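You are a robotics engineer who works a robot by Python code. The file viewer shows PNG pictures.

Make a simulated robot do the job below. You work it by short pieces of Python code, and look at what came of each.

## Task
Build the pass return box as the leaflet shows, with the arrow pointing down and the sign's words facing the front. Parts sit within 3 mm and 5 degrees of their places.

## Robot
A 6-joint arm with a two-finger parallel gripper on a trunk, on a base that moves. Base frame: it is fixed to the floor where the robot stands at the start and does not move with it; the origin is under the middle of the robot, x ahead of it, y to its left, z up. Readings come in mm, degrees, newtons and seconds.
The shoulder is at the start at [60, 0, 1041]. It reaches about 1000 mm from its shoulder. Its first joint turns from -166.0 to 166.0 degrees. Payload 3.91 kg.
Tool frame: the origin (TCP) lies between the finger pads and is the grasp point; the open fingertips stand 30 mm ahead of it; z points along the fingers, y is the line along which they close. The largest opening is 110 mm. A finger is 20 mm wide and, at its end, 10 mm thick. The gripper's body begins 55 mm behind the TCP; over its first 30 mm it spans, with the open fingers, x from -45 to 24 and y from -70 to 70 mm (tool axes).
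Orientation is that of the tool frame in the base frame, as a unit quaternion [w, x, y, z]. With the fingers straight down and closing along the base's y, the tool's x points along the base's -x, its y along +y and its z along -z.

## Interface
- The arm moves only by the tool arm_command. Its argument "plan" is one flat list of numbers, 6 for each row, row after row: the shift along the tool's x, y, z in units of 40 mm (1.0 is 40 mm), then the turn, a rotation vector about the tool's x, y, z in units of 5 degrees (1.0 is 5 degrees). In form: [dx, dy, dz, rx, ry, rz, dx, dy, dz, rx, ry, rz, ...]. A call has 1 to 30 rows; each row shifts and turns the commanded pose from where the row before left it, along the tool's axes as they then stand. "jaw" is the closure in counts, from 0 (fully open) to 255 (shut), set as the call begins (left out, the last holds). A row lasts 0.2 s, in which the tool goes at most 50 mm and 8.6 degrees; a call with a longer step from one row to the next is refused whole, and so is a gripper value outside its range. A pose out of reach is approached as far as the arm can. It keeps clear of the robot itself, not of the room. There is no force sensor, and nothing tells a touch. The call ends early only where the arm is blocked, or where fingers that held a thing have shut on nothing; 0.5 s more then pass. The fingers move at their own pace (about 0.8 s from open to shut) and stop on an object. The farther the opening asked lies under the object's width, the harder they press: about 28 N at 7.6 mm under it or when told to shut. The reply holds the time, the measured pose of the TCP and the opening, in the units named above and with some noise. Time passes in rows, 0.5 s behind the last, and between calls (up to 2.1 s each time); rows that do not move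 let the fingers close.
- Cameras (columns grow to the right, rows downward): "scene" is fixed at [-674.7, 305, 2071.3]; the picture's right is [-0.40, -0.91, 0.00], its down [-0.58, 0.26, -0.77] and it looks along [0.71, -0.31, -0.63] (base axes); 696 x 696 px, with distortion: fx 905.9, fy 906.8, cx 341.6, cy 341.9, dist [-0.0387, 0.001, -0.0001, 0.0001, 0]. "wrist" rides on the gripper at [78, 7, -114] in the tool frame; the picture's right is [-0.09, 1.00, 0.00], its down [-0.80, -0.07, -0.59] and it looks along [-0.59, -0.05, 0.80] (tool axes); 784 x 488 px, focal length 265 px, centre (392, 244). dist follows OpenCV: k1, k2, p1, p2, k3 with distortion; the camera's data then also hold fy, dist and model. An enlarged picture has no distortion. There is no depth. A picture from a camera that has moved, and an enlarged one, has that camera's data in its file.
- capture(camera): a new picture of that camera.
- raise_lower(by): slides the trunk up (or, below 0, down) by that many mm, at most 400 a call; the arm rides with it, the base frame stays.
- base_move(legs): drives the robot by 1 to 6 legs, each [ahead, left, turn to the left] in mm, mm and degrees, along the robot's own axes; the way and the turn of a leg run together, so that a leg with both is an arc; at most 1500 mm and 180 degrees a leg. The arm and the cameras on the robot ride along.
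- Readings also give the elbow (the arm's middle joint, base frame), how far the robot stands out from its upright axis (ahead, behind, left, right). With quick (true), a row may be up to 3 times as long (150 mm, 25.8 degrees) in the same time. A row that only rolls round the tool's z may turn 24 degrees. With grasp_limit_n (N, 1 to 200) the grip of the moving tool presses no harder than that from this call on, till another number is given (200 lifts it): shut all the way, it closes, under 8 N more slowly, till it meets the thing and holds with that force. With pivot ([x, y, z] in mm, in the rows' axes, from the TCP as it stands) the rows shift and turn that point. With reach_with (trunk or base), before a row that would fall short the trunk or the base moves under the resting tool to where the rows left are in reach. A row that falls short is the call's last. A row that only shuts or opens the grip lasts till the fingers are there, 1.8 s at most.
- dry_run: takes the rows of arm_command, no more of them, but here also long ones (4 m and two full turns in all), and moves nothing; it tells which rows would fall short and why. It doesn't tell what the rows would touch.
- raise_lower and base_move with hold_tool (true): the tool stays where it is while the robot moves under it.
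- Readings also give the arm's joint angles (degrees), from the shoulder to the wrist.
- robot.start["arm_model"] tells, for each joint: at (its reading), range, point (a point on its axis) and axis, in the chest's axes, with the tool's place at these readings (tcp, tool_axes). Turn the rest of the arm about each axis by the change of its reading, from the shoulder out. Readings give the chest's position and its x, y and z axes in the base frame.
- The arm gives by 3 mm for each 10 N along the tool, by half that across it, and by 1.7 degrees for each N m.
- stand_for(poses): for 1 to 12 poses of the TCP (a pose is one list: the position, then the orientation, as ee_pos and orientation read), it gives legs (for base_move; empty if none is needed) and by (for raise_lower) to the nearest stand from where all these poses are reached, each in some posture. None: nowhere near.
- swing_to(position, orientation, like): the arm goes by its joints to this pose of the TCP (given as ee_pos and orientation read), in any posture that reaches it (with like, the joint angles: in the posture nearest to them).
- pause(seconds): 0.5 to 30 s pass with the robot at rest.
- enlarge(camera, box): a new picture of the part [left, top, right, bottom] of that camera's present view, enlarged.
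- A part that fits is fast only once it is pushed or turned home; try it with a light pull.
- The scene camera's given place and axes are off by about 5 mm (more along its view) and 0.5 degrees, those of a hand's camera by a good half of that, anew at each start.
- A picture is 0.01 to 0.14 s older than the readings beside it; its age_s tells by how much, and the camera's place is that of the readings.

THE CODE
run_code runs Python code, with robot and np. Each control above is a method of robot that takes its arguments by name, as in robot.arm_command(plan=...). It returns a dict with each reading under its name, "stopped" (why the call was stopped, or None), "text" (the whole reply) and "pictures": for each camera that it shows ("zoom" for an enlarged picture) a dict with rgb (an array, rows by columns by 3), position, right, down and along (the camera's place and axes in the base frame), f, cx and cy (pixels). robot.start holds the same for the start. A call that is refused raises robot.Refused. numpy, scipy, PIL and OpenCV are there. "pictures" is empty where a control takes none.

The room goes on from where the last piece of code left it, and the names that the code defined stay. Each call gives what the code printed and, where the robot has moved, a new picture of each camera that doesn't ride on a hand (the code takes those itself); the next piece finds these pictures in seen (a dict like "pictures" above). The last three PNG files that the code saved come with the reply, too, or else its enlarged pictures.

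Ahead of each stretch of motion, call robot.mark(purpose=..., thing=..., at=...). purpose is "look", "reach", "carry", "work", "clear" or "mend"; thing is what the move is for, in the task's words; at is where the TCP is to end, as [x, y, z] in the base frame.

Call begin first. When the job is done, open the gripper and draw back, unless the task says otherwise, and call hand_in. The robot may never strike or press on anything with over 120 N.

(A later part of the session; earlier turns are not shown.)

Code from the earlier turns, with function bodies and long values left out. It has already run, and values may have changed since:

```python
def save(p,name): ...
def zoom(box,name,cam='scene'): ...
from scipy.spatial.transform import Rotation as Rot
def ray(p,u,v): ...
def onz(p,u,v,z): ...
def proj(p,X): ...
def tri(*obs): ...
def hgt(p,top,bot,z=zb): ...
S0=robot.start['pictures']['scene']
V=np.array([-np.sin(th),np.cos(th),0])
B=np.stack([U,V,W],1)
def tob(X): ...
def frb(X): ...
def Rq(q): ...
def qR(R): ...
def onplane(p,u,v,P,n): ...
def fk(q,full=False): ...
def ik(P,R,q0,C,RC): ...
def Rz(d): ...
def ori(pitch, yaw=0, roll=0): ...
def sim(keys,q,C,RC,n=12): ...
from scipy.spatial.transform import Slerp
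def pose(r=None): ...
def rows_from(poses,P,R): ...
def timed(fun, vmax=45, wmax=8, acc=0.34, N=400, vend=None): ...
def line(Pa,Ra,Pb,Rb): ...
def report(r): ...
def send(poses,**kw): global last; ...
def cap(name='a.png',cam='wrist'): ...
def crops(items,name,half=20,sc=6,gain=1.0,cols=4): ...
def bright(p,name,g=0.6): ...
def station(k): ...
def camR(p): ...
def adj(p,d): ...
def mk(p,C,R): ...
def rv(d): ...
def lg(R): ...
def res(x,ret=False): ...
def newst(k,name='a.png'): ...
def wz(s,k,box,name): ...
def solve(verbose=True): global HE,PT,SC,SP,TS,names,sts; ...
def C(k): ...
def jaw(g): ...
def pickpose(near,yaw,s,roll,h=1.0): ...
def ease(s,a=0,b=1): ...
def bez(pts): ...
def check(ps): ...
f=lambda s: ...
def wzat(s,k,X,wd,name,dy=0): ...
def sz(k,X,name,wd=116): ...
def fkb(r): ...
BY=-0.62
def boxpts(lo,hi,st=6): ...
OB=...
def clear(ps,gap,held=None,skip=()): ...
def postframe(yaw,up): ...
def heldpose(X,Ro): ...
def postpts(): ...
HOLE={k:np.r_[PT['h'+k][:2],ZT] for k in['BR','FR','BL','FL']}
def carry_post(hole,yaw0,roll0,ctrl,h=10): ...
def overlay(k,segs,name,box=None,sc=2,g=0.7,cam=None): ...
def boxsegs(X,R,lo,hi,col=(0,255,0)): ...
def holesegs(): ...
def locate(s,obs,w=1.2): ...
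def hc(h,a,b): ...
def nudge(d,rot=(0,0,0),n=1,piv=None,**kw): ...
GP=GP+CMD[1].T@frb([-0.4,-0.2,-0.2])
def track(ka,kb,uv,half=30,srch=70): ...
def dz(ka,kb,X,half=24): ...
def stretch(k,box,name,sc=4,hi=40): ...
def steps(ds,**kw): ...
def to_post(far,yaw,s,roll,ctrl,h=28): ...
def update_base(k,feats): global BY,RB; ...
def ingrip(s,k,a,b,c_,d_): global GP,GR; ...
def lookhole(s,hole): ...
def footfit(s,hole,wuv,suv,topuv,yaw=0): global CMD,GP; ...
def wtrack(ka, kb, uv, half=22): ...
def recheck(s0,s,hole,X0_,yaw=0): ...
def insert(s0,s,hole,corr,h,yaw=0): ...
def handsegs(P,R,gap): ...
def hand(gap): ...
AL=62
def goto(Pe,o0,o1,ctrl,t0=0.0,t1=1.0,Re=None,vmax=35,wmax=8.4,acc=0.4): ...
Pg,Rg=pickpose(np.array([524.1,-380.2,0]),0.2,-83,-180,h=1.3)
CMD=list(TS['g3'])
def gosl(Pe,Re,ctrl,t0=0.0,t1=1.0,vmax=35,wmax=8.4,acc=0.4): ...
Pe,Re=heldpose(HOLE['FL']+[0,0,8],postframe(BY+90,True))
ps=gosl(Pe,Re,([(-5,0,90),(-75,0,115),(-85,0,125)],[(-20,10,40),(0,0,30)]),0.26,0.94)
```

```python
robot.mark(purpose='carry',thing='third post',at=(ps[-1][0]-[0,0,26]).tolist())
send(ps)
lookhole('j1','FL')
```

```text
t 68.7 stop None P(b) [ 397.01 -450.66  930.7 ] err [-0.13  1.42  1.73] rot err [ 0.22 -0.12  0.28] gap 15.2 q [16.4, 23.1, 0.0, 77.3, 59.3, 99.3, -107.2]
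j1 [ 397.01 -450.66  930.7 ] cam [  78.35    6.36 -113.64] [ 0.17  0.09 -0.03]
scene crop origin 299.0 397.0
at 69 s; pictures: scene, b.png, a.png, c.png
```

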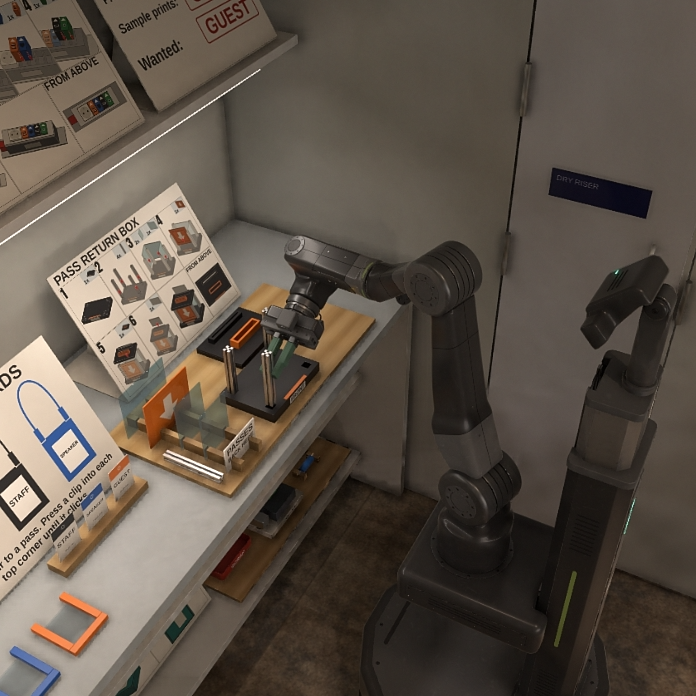

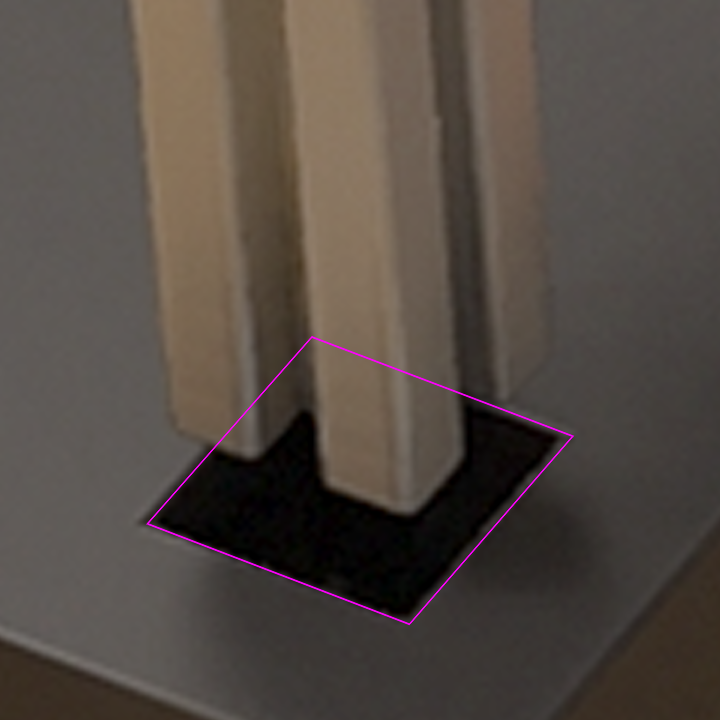

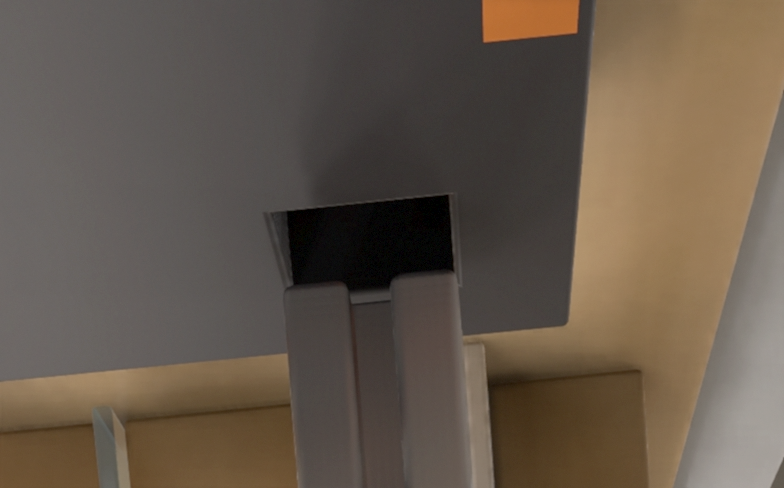

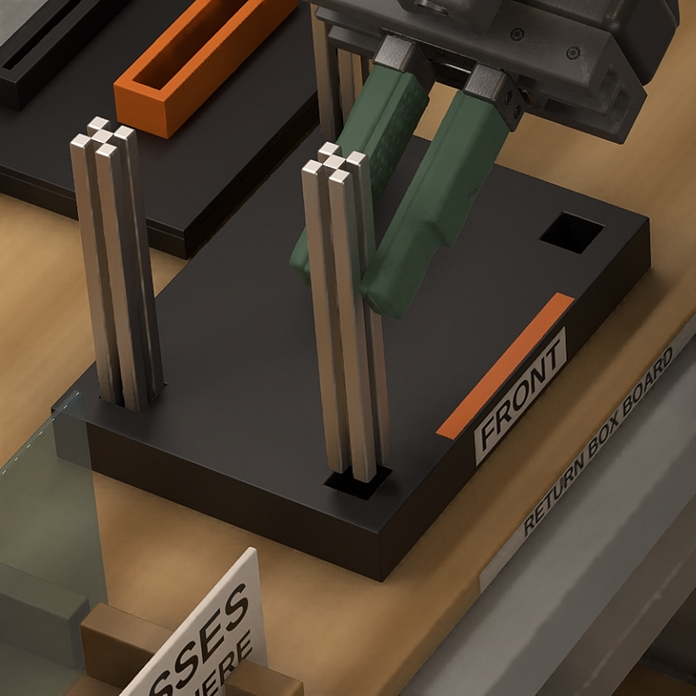

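```python
locate('j1',[('j1a',hc('FL',1,-1),262,212),('j1a',hc('FL',-1,-1),457,193),('j1a',hc('FL',-1,1),462,286),('j1a',PT['bFL'],569,324),('j1a',PT['sBL'],484,42.5)])
o,e=footfit('j1','FL',(370.5,278.5),np.array([363,395])/6+(299,397),(334,162),90)
Xf=CMD[0]+CMD[1]@GP
nudge((-o[0],-o[1],1.8-o[2]),-e,n=2,piv=GP)
o=recheck('j1','j2','FL',Xf,90)
```

```text
res [ 1.87  0.03 -1.11 -0.02 -0.96  0.25 -0.43  1.04  0.58 -2.33] true-ee [-0.3  -1.49 -3.51] true-cmd [-0.43 -0.07 -1.78] [ 0.04 -0.12  0.33]
res [-0.19  0.17  0.2   0.2   0.32 -0.35 -0.16] foot-hole [-0.37 -0.49  6.08]
tilt [ 0.04 -0.12  0.33] top pred-obs [ 2.05 -0.04]
t 69.5 stop None P(b) [ 397.53 -450.81  925.5 ] err [0.42 0.8  2.57] rot err [ 0.15 -0.06 -0.1 ] gap 15.2 q [16.3, 23.4, 0.0, 77.7, 59.4, 98.5, -107.5]
j2 [ 397.53 -450.81  925.5 ] cam [  78.95    5.18 -113.55] [ 0.14 -0.03  0.02]
match 0.9871200323104858 [0.8762081265449524, 0.9595269560813904] res [-1.18 -1.03 -4.13  0.48  2.71  0.58] foot-hole [ 1.86 -0.11  1.26]
at 70 s; pictures: scene, c.png, b.png, a.png
```

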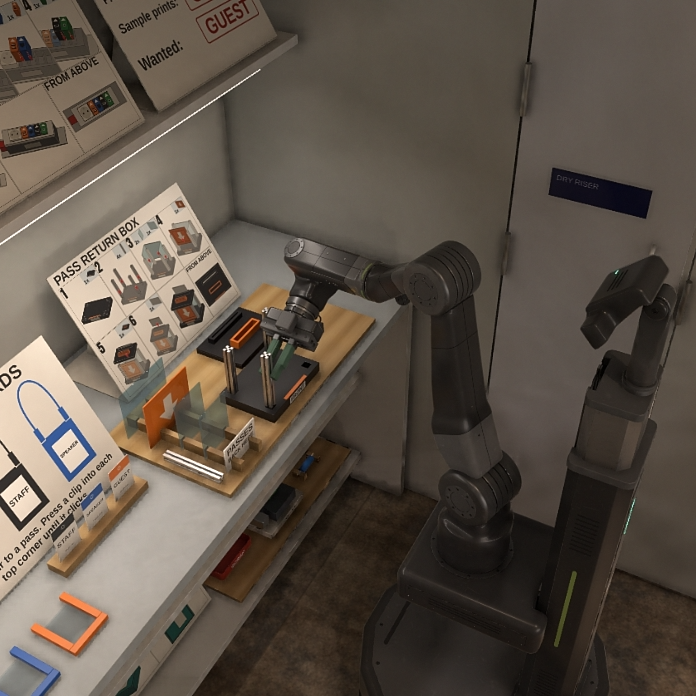

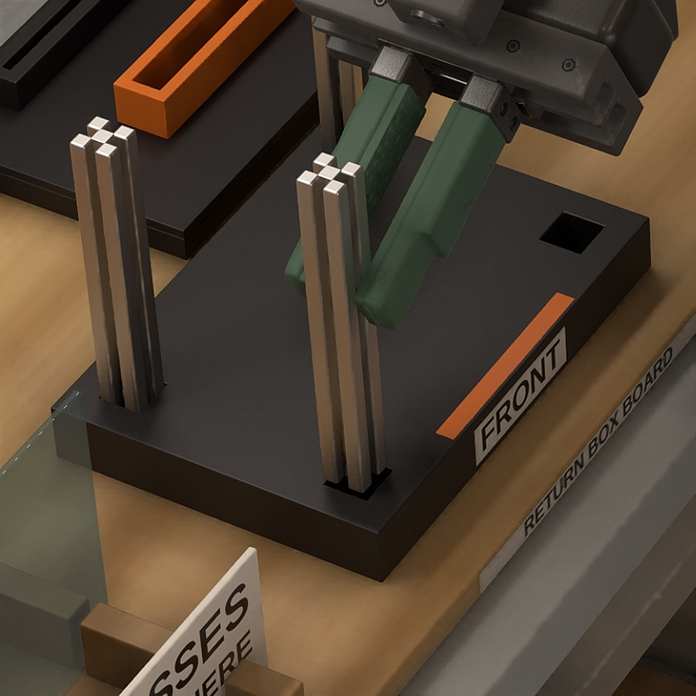

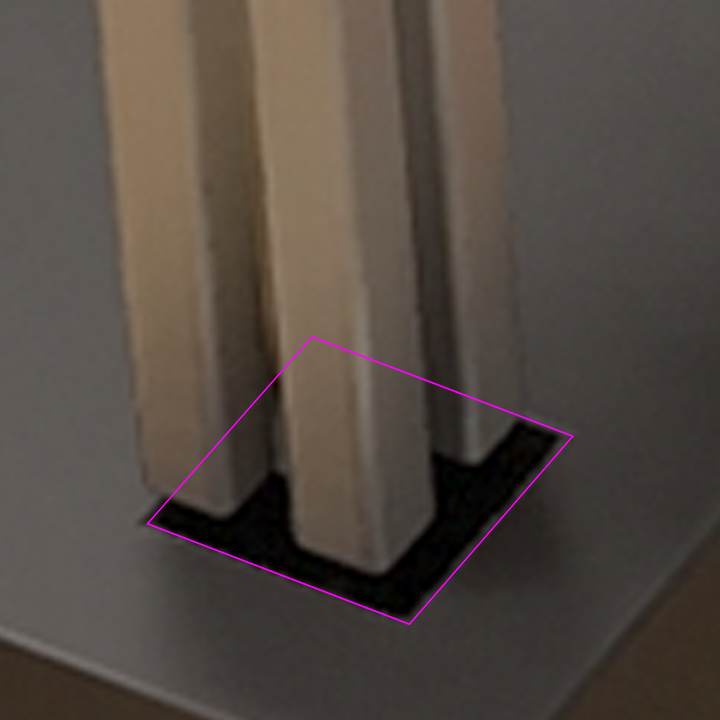

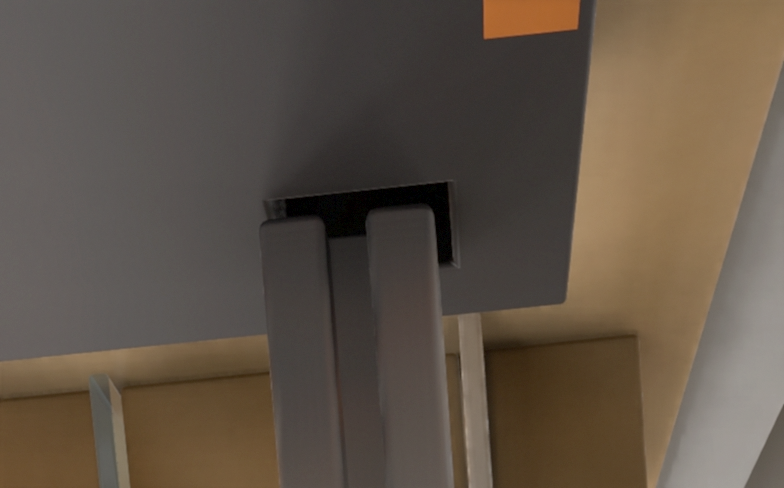

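```python
insert('j2','j3','FL',(-1.0,-0.2),1.8,90)
```

```text
t 70.5 stop None P(b) [ 397.27 -451.62  919.3 ] err [1.16 0.18 2.17] rot err [0.24 0.2  0.05] gap 15.2 q [16.4, 23.8, 0.0, 78.3, 59.4, 98.3, -108.2]
  moved side -0.92 z -5.84 (match 0.99)
t 71.5 stop None P(b) [ 396.29 -451.74  906.3 ] err [ 0.18 -0.84  6.67] rot err [ 0.49 -0.18 -0.11] gap 15.2 q [16.5, 24.7, 0.0, 79.6, 59.4, 97.1, -110.4]
  moved side -1.81 z -19.29 (match 0.97)
depth 17.49111769618193
j3 [ 396.29 -451.74  906.3 ] cam [  76.66    7.64 -112.9 ] [ 0.09 -0.09 -0.15]
at 72 s; pictures: scene, a.png, d.png, b.png
```

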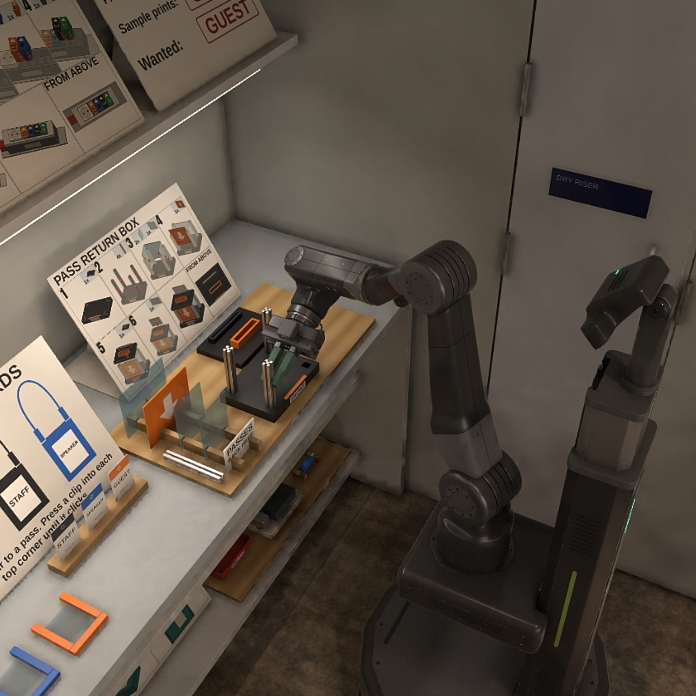

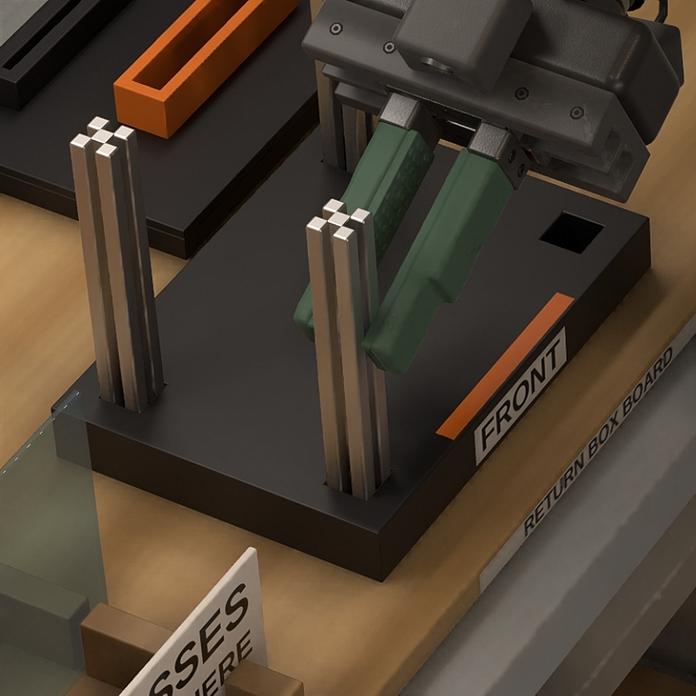

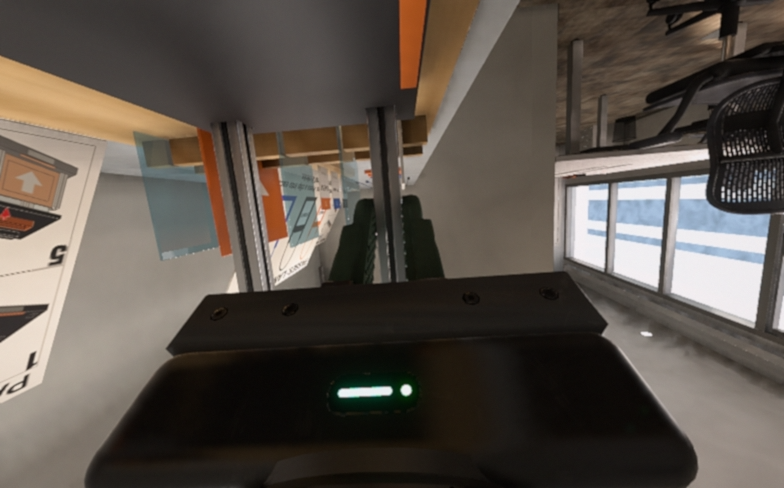

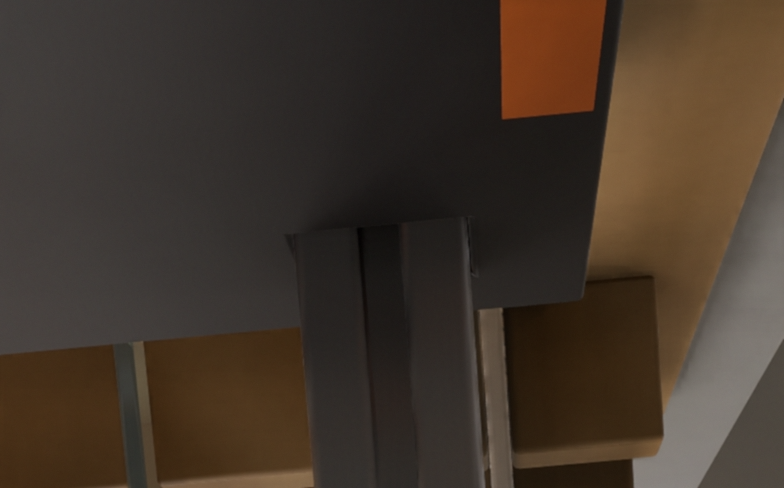

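```python
print('top',tob(onplane(C('sj3'),340,218,HOLE['FL'],V)))
robot.mark(purpose='clear',thing='third post',at=(CMD[0]+[0,0,80]).tolist())
steps([(0,-0.8,3.5),(0,0,0)],jaw=jaw(24))
OB['pFL']=((389,-433.5,830),(405.5,-417,945))
print('holder',tri((C('w1z2'),660,144),(C('w0'),533,219),(C('w2rack2'),641,156))[0]@B)
print('leaflet corner',tri((C('w1z2'),626,192),(C('w0'),476,240))[0]@B)
print('guest card top',tri((C('w1z2'),762,139),(C('w0'),672,276))[0]@B)
print('leaflet top',tob(tri((C('w1'),745,347),(C('w2'),674,402),(adj(S0,SC),41,336))[0]))
print('own leaflet top',tob(onplane(adj(S0,SC),47,279,frb([0,-329,0]),V)),tob(onz(adj(S0,SC),128,401,799)))
```

```text
top [ 396.42 -425.37  945.8 ]
t 72.3 stop None P(b) [ 396.91 -451.6   905.3 ] err [0.8  0.11 2.17] rot err [-0.06  0.01 -0.12] gap 24.3 q [16.3, 24.6, 0.0, 79.4, 58.9, 97.0, -110.0]
holder [ 542.93 -164.46  816.3 ]
leaflet corner [ 567.86 -187.96  799.55]
guest card top [ 527.58 -149.45  887.63]
leaflet top [ 717.78 -190.17 1061.42]
own leaflet top [ 828.94 -329.   1061.86] [ 686.25 -331.52  799.  ]
at 72 s; pictures: scene
```

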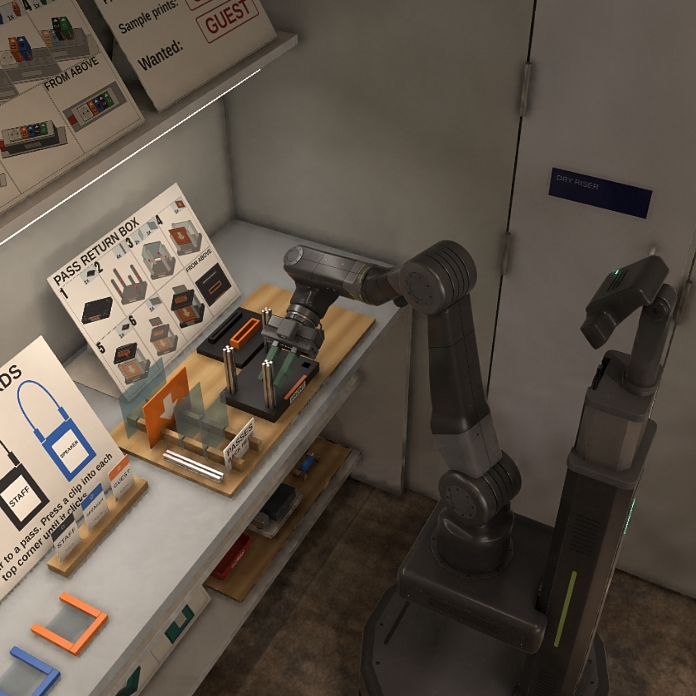

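```python
for k in['other','leaflet','leaflet2']:OB.pop(k)
OB['holder']=((508,-165,799),(546,200,890))
for i in range(6):
    OB['lf%d'%i]=((672+24*i,-752,799+44*i),(850,-329,843+44*i));OB['ol%d'%i]=((566+25*i,-190,799+44*i),(850,250,843+44*i))
Pg,Rg=pickpose(np.array([513.0,-230.5,0]),-0.6,-73,-180,h=1.0)
ps=gosl(Pg+[0,0,30],Rg,([(0,-25,70),(0,-30,150)],[(-10,-20,170),(0,0,90)]),0.15,0.85);check(ps);clear(ps+[(Pg,Rg)],24)
print(np.array([tob(p) for p,_ in ps])[::2])
```

```text
20 rows; q min [ -40.93   15.61   63.42  -23.51   50.47 -132.82    0.  ] max [  17.63   24.21   88.99   59.37  103.22 -105.95    0.  ] step [5.05 1.61 4.41 6.82 5.73 3.22 0.  ]
every row is in reach
{('hand', 'pFL'): (2.9, 0), ('hand', 's2'): (0.0, 16), ('hand', 'rail2'): (11.9, 20), ('hand', 'sign'): (10.0, 20), ('hand', 'board'): (1.0, 20)}
[[ 396.12 -455.88  915.9 ]
 [ 397.4  -458.37  963.96]
 [ 400.04 -443.2   989.02]
 [ 404.27 -414.98 1005.89]
 [ 409.78 -377.32 1013.  ]
 [ 416.   -335.57 1009.66]
 [ 422.23 -295.67  995.93]
 [ 427.75 -262.99  972.58]
 [ 431.89 -241.23  941.01]
 [ 434.66 -229.91  886.12]]
at 72 s; pictures: scene
```

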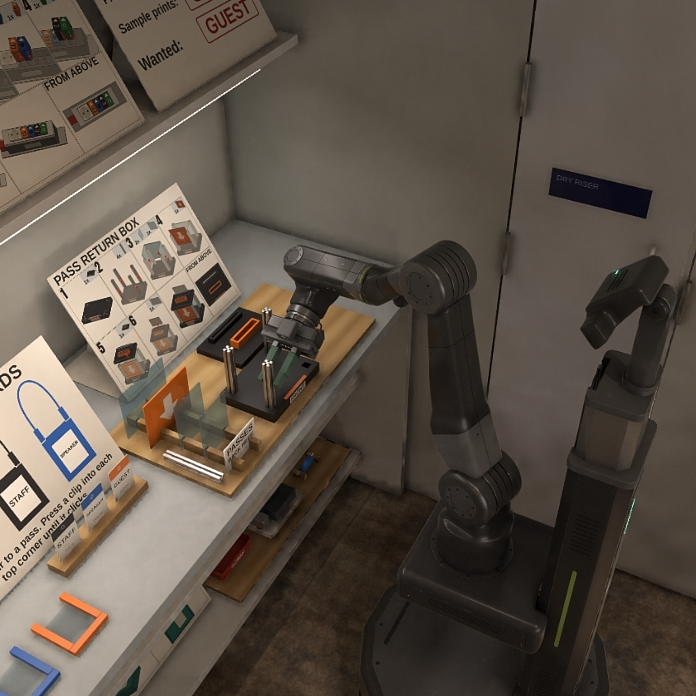

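```python
ps=gosl(Pg+[0,0,30],Rg,([(2,-45,50),(0,-40,170)],[(-25,-40,150),(-15,25,150),(0,5,70)]),0.15,0.8);check(ps);clear(ps+[(Pg,Rg)],24);
CM=CMD;CMD=list(ps[3]);clear(ps[4:],24);CMD=CM
print(np.array([tob(p) for p,_ in ps])[::2])
```

```text
20 rows; q min [ -41.69   15.54   63.18  -23.51   50.47 -131.76    0.  ] max [  18.52   24.53   88.99   59.12  103.99 -105.34    0.  ] step [5.59 1.76 4.39 6.47 5.49 3.02 0.  ]
every row is in reach
{('hand', 'pFL'): (3.0, 0), ('hand', 's2'): (1.7, 19), ('hand', 'rail2'): (11.9, 20), ('hand', 'sign'): (10.0, 20), ('hand', 'board'): (1.0, 20)}
{('hand', 'pFL'): (13.4, 0), ('hand', 's2'): (1.7, 15), ('hand', 'rail2'): (18.1, 15)}
[[ 396.46 -459.91  914.37]
 [ 397.94 -465.26  966.55]
 [ 399.91 -442.22  994.38]
 [ 403.03 -403.09 1011.69]
 [ 407.23 -355.81 1017.8 ]
 [ 412.28 -308.91 1013.59]
 [ 417.82 -269.61 1000.33]
 [ 423.44 -242.52  979.13]
 [ 428.93 -228.42  948.82]
 [ 434.52 -228.52  886.58]]
at 72 s; pictures: scene
```

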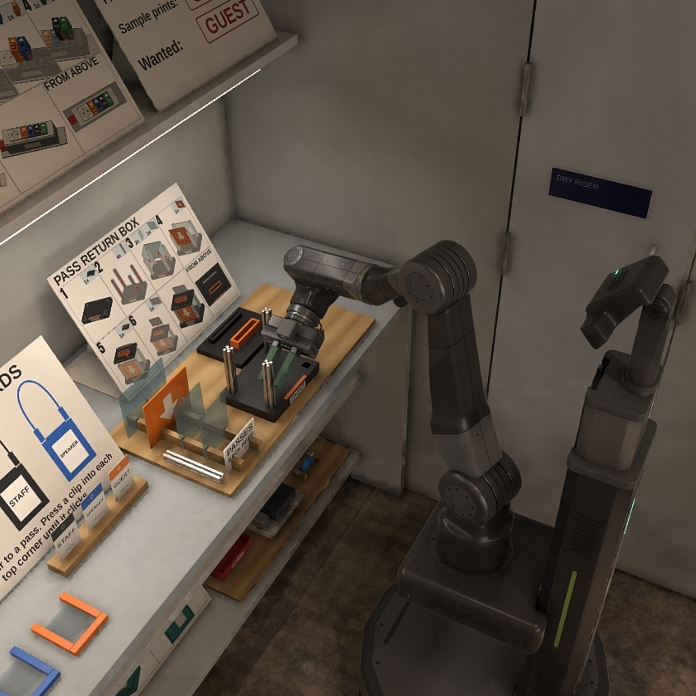

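```python
Pg,Rg=pickpose(np.array([513.0,-230.5,0]),-0.6,-82,-180,h=1.0)
ps=gosl(Pg+frb([-1,1,30]),Rg,([(2,-55,45),(0,-40,170)],[(-25,-40,150),(-20,25,150),(-3,5,70)]),0.15,0.8);check(ps);clear(ps+[(Pg,Rg)],24)
robot.mark(purpose='reach',thing='fourth post',at=Pg.tolist())
send(ps)
newst('a4','a.png');wz('a4','a4a',[300,60,680,296],'b.png');sz('sa4',CMD[0]+[0,0,10],'c.png')
```

```text
20 rows; q min [ -42.86   14.41   64.33  -23.98   50.47 -130.39    0.  ] max [  18.92   24.67   90.33   58.97  104.19 -105.84    0.  ] step [5.78 1.86 4.34 6.55 5.36 2.8  0.  ]
every row is in reach
{('hand', 'pFL'): (3.0, 0), ('hand', 's2'): (5.7, 20), ('hand', 'sign'): (7.3, 20), ('hand', 'rail2'): (12.0, 20), ('hand', 'board'): (1.0, 20)}
t 77.3 stop None P(b) [ 425.72 -229.56  874.9 ] err [ 0.97 -0.97  2.22] rot err [-0.31 -0.11 -0.2 ] gap 24.3 q [-41.9, 20.1, 0.0, 89.7, -24.0, 51.4, -126.0]
a4 [ 425.72 -229.56  874.9 ] cam [  79.08    5.71 -113.39] [-0.06  0.03 -0.07]
at 77 s; pictures: scene, a.png, b.png, c.png
```

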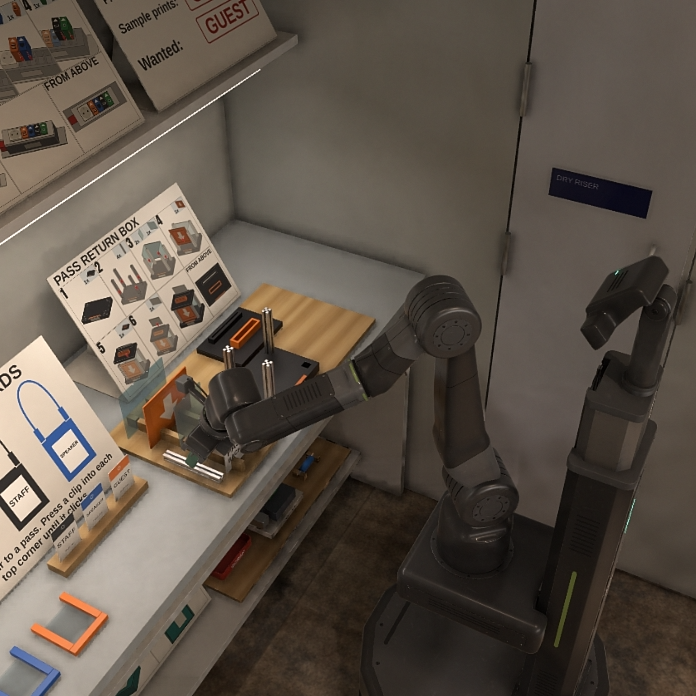

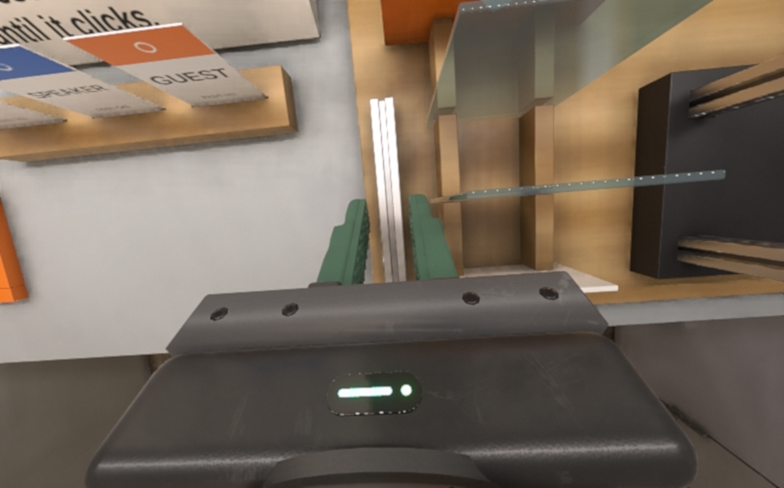

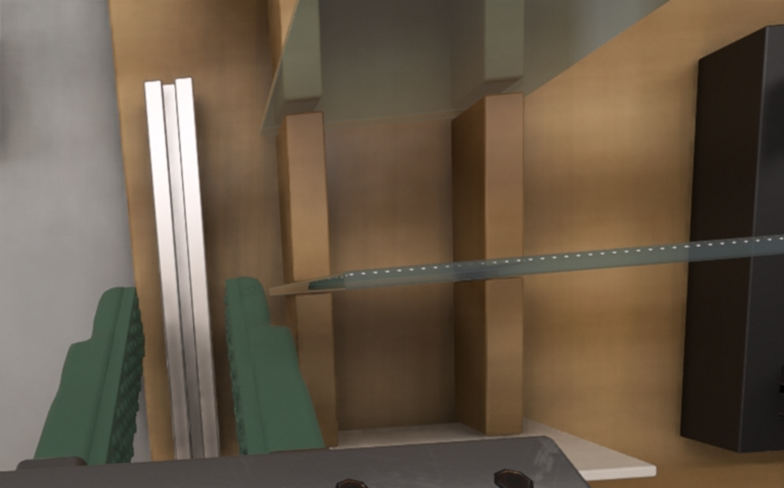

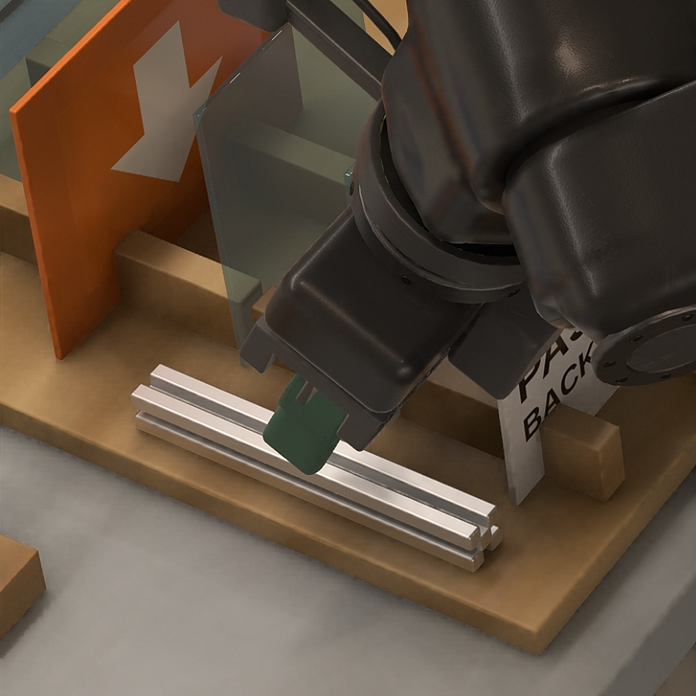

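```python
locate('a4',[('a4a',PT['bBL'],767,26),('a4a',PT['bFL'],741,450),('a4a',PT['bBL']-[0,0,22],698,60),('a4a',PT['bFL']-[0,0,22],681,436),('a4a',frb([513,-230.5,825.6]),168,80),('a4a',PT['gR'],656,470.5),('a4',PT['s2R'],725,174.5)])
Q=np.array([tob(onz(C('a4a'),*uv,825.6)) for uv in [(144.5,82),(191.5,78),(174,458),(220,456)]]);d=Q[:2].mean(0)-Q[2:].mean(0);print(Q[:2].mean(0),Q[2:].mean(0),np.degrees(np.arctan2(d[1],d[0])))
if np.linalg.norm(TS['a4'][0]-CMD[0])<4:
    CMD=list(TS['a4'])
    ps=gosl(Pg,Rg,([],[(0,0,24)]),0,0.5,vmax=14,acc=0.5)
    send(ps)
    send([(Pg,Rg)],jaw=255)
    newst('g4','a.png');wz('g4','g4a',[270,50,510,290],'b.png')
```

```text
res [-1.74  0.83 -1.25  3.49  1.91 -1.45  2.   -0.68 -0.08 -0.57  0.89 -0.32 -1.36 -0.81] true-ee [-0.03  0.48  0.53] true-cmd [ 0.94 -0.49  2.74] [-0.47  0.03 -0.26]
[ 512.9  -230.49  825.6 ] [ 389.23 -228.43  825.6 ] -0.9548300165197169
t 78.4 stop None P(b) [ 427.97 -231.71  842.7 ] err [ 2.22 -2.12  0.02] rot err [ 0.28 -0.2  -0.16] gap 24.4 q [-41.3, 22.0, 0.0, 93.3, -25.7, 45.7, -123.4]
t 79.2 stop None P(b) [ 426.47 -231.04  843.7 ] err [ 0.72 -1.45  1.02] rot err [0.14 0.08 0.25] gap 15.2 q [-41.3, 21.9, 0.0, 93.4, -25.6, 45.5, -124.0]
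g4 [ 426.47 -231.04  843.7 ] cam [  77.51    5.26 -112.63] [ 0.38 -0.09 -0.11]
at 79 s; pictures: scene, a.png, b.png
```

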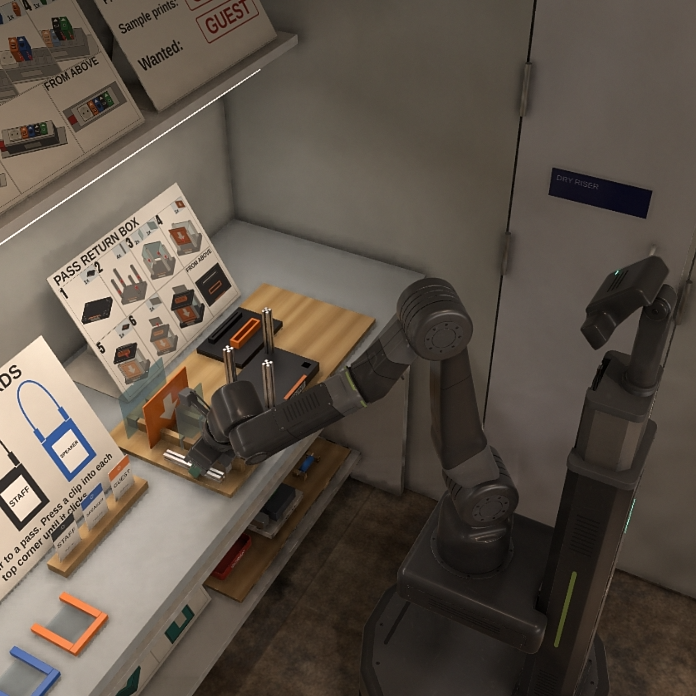

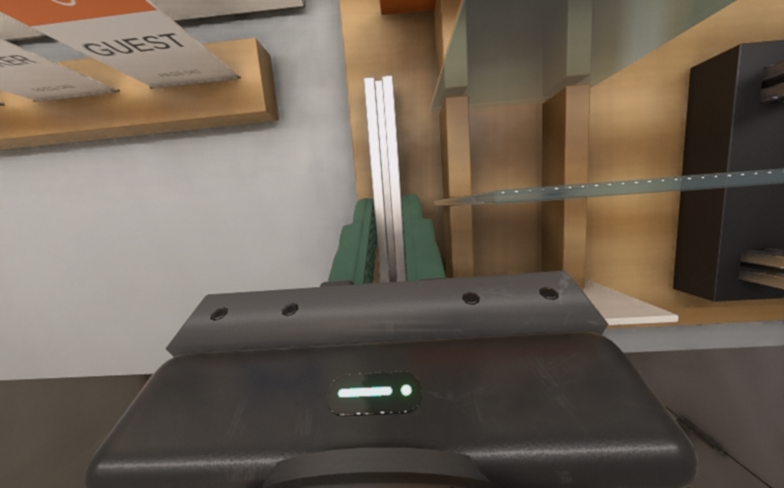

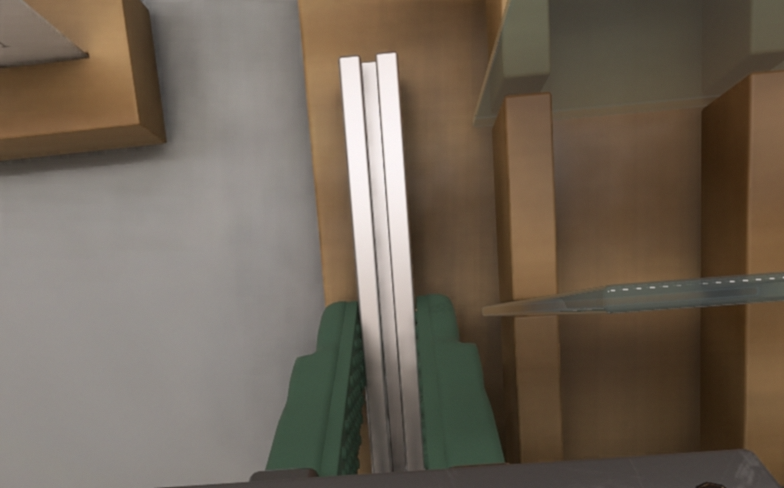

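```python
locate('g4',[('g4',PT['bBL'],740.5,44.5),('g4',PT['bFL'],714.5,301),('g4',PT['bBL']-[0,0,22],691,67.5),('g4',PT['bFL']-[0,0,22],673.5,289),('g4',PT['gR'],678.5,318.5)])
ingrip('g4','g4a',(339.5,57.5),(397,52.5),(371,472),(422,471))
CMD=list(TS['g4'])
Pe,Re=heldpose(HOLE['FR']+[0,0,6.5],postframe(BY+90,True));print(tob(Pe))
ps=gosl(Pe,Re,([(-5,3,100),(-60,10,160),(-100,-100,150)],[(-90,60,70),(-20,-15,50),(0,0,30)]),0.2,0.95,vmax=42);check(ps);clear(ps,15,postpts())
print(np.array([tob(p) for p,_ in ps])[::2])
```

```text
res [ 0.06 -0.09  0.48  0.48  0.46  0.63  1.03 -0.32 -0.79 -0.65] true-ee [ 0.45  0.36 -0.64] true-cmd [ 1.17 -1.09  0.38] [ 0.06 -0.06  0.28]
yaw img -1.015256278585346 tool -0.3174671948369337
[64.06  0.39 62.43] [ 0.88 -0.    0.47]
[ 395.29 -589.86  924.89]
19 rows; q min [ -42.74    4.53   64.27  -24.41   48.21 -140.7     0.  ] max [  30.89   31.42   91.74   55.29  113.64 -112.53    0.  ] step [8.82 3.86 2.75 7.08 5.5  5.63 0.  ]
every row is in reach
{('hand', 'sign'): (10.6, 0), ('hand', 's2'): (7.1, 0), ('hand', 'rail2'): (16.5, 0), ('hand', 'board'): (6.8, 0), ('held', 'sign'): (9.5, 2), ('held', 's2'): (0.0, 3), ('held', 's1'): (11.6, 3), ('held', 'board'): (5.6, 0), ('held', 'pFL'): (0.0, 8), ('held', 'base'): (6.5, 18)}
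[[ 425.47 -230.18  859.65]
 [ 403.43 -238.37  929.84]
 [ 375.66 -277.8   966.6 ]
 [ 356.09 -337.42  981.65]
 [ 346.22 -410.74  985.79]
 [ 348.13 -483.47  982.36]
 [ 360.13 -541.82  973.51]
 [ 376.82 -577.16  960.51]
 [ 390.59 -589.62  944.  ]
 [ 395.29 -589.86  924.89]]
at 79 s; pictures: scene
```

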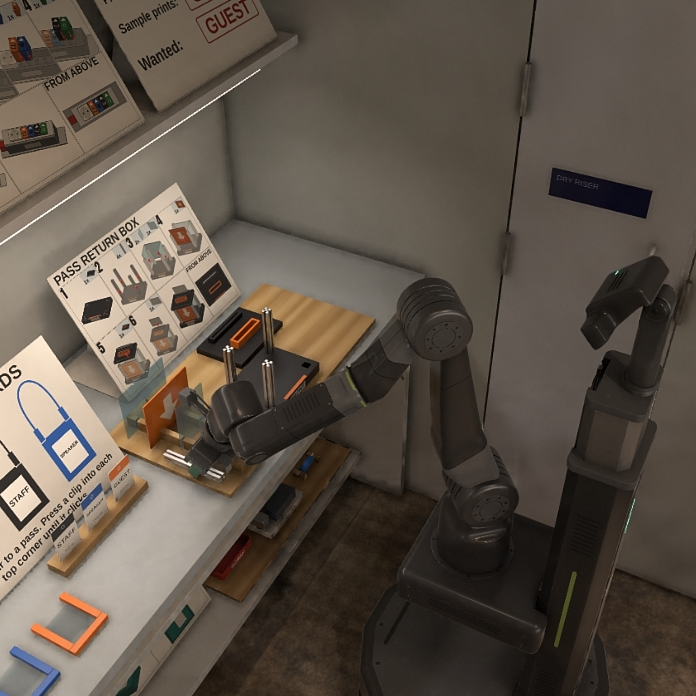

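```python
ps=gosl(Pe,Re,([(-5,3,110),(-15,15,200),(-50,-70,220)],[(-50,90,140),(-20,-15,70),(0,0,30)]),0.3,0.98,vmax=45);check(ps);clear(ps,15,postpts())
print(np.array([tob(p) for p,_ in ps])[::2])
```

```text
21 rows; q min [ -41.95    7.09   62.62  -24.35   48.3  -142.2     0.  ] max [  30.89   31.42   91.59   55.29  113.26 -112.87    0.  ] step [7.42 3.52 4.3  6.56 6.35 4.9  0.  ]
every row is in reach
{('hand', 'sign'): (10.8, 0), ('hand', 's2'): (7.0, 0), ('hand', 'rail2'): (16.6, 0), ('hand', 'board'): (7.0, 0), ('held', 'sign'): (11.8, 0), ('held', 's2'): (14.0, 3), ('held', 's1'): (13.7, 3), ('held', 'board'): (5.8, 0), ('held', 'base'): (6.5, 20)}
[[ 426.06 -230.15  860.21]
 [ 418.95 -232.55  937.02]
 [ 401.25 -274.38 1007.1 ]
 [ 389.12 -325.56 1028.43]
 [ 379.56 -387.72 1034.82]
 [ 374.36 -453.37 1028.76]
 [ 374.53 -512.6  1012.69]
 [ 379.49 -557.    989.96]
 [ 386.96 -582.16  964.65]
 [ 393.41 -589.92  940.74]
 [ 395.29 -589.86  924.89]]
at 79 s; pictures: scene
```

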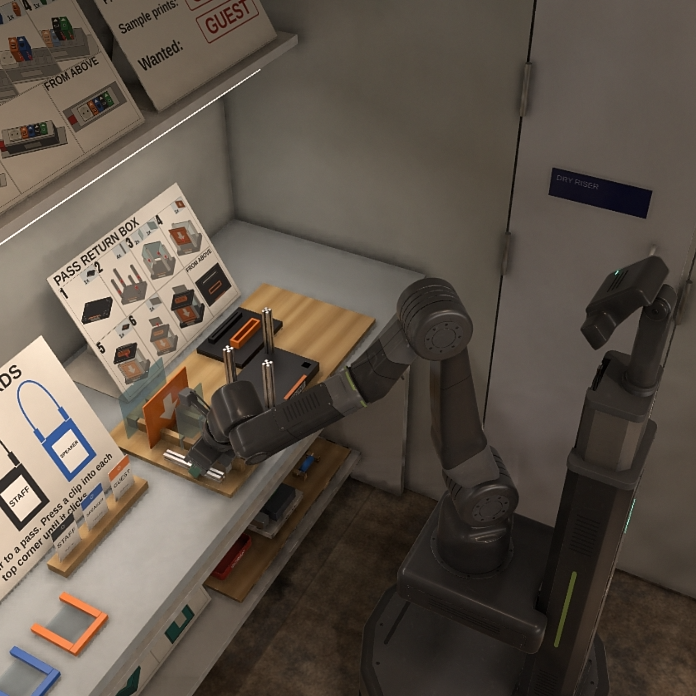

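```python
ps=gosl(Pe,Re,([(-5,5,110),(-15,25,200),(-50,-60,225)],[(-50,90,140),(-20,-15,70),(0,0,30)]),0.3,0.98,vmax=42);clear(ps,15,postpts())
robot.mark(purpose='carry',thing='fourth post',at=(ps[-1][0]-[0,0,24]).tolist())
send(ps)
lookhole('k1','FR')
```

```text
{('hand', 'sign'): (10.7, 0), ('hand', 's2'): (7.0, 0), ('hand', 'rail2'): (16.6, 0), ('hand', 'board'): (6.7, 0), ('held', 'sign'): (11.9, 0), ('held', 's2'): (16.9, 3), ('held', 's1'): (16.6, 3), ('held', 'board'): (5.5, 0), ('held', 'base'): (6.5, 20)}
t 84.5 stop None P(b) [ 393.13 -587.35  921.7 ] err [-2.16  2.51 -3.19] rot err [ 0.27 -0.19  0.  ] gap 15.1 q [30.7, 30.9, 0.0, 67.9, 55.5, 111.6, -113.5]
k1 [ 393.13 -587.35  921.7 ] cam [  78.76    7.49 -112.86] [-0.09 -0.31 -0.11]
scene crop origin 296.0 393.0
at 85 s; pictures: scene, b.png, a.png, c.png
```

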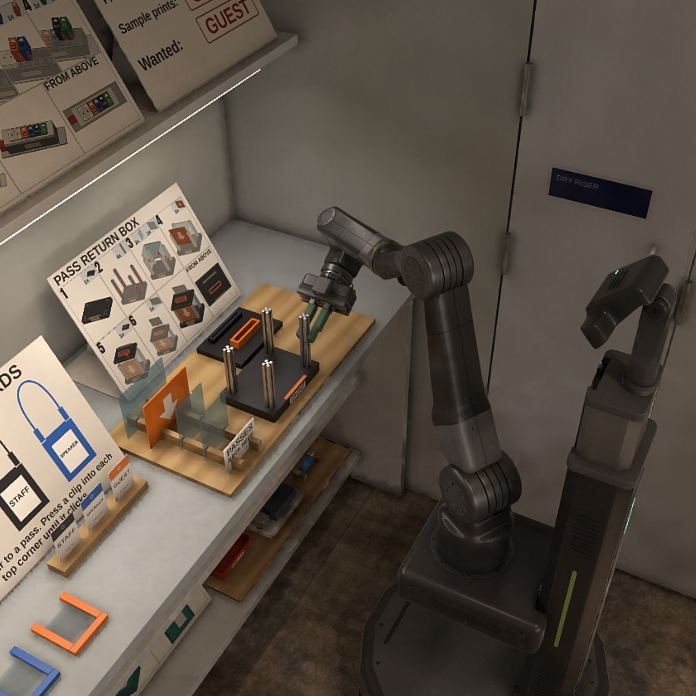

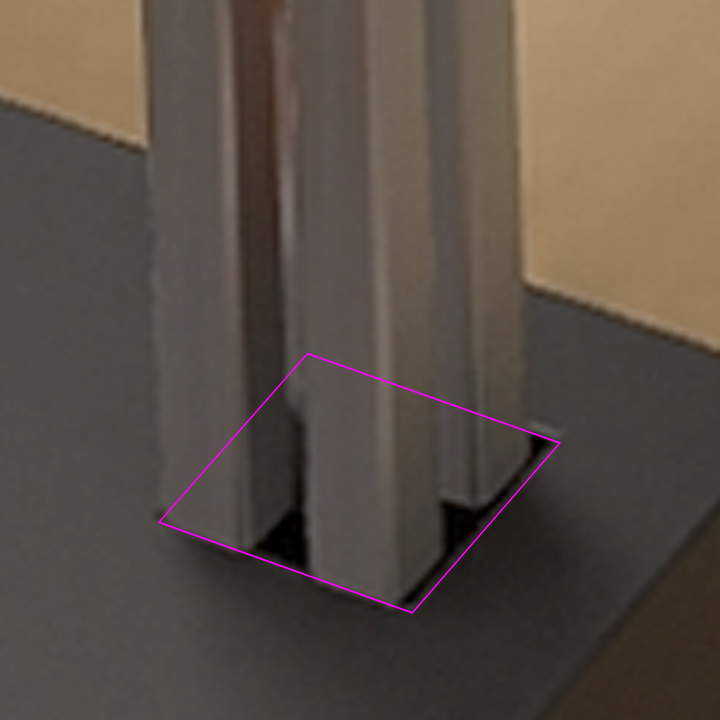

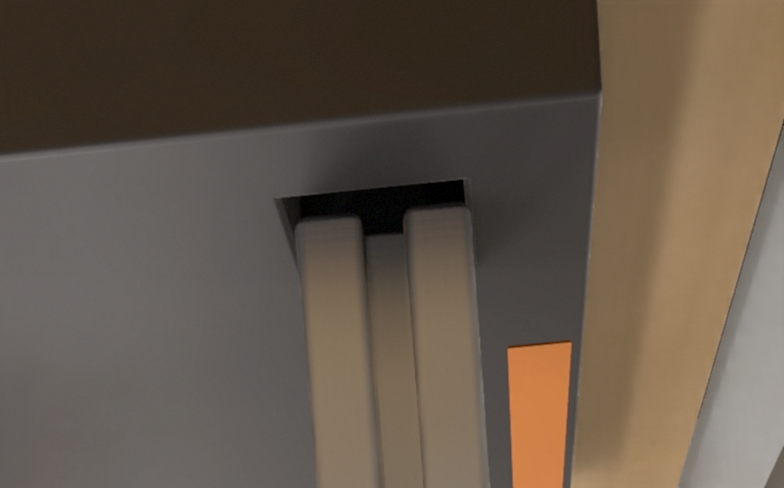

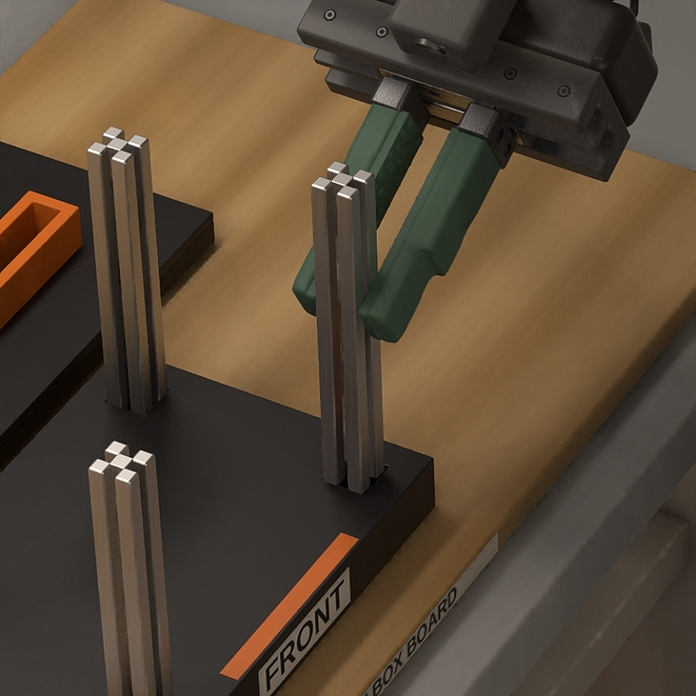

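```python
locate('k1',[('k1a',hc('FR',1,-1),274,198),('k1a',hc('FR',-1,-1),471,177.5),('k1a',PT['bFR'],603,93)])
o,e=footfit('k1','FR',(382,211.5),np.array([349,495])/6+(296,393),(342.5,180),90)
```

```text
res [ 1.35 -0.79 -1.16 -0.06 -0.86 -0.15] true-ee [ 1.07 -0.08 -2.7 ] true-cmd [-1.09  2.43 -5.89] [ 0.22 -0.25 -0.18]
res [ 0.02  0.09 -0.03  0.15  0.58 -0.49  0.01] foot-hole [-0.49  2.02  0.71]
tilt [ 0.22 -0.25 -0.18] top pred-obs [ 0.34 -0.44]
at 85 s; pictures: none, as the robot has not moved
```

```python
Xf=CMD[0]+CMD[1]@GP
steps([(0.4,-1.9,0.6)])
o=recheck('k1','k2','FR',Xf,90)
```

```text
t 85.0 stop None P(b) [ 393.49 -588.52  922.3 ] err [-1.11  0.81  2.7 ] rot err [0.05 0.06 0.18] gap 15.1 q [31.0, 31.0, 0.0, 67.6, 55.4, 111.9, -113.6]
k2 [ 393.49 -588.52  922.3 ] cam [  79.29    5.93 -113.63] [-0.13 -0.28 -0.24]
match 0.9788908958435059 [0.9826974272727966, 0.9326956272125244] res [-0.19 -0.09  0.15  0.06 -0.34  0.03] foot-hole [-0.93 -0.61  1.09]
at 85 s; pictures: scene, c.png, b.png, a.png
```

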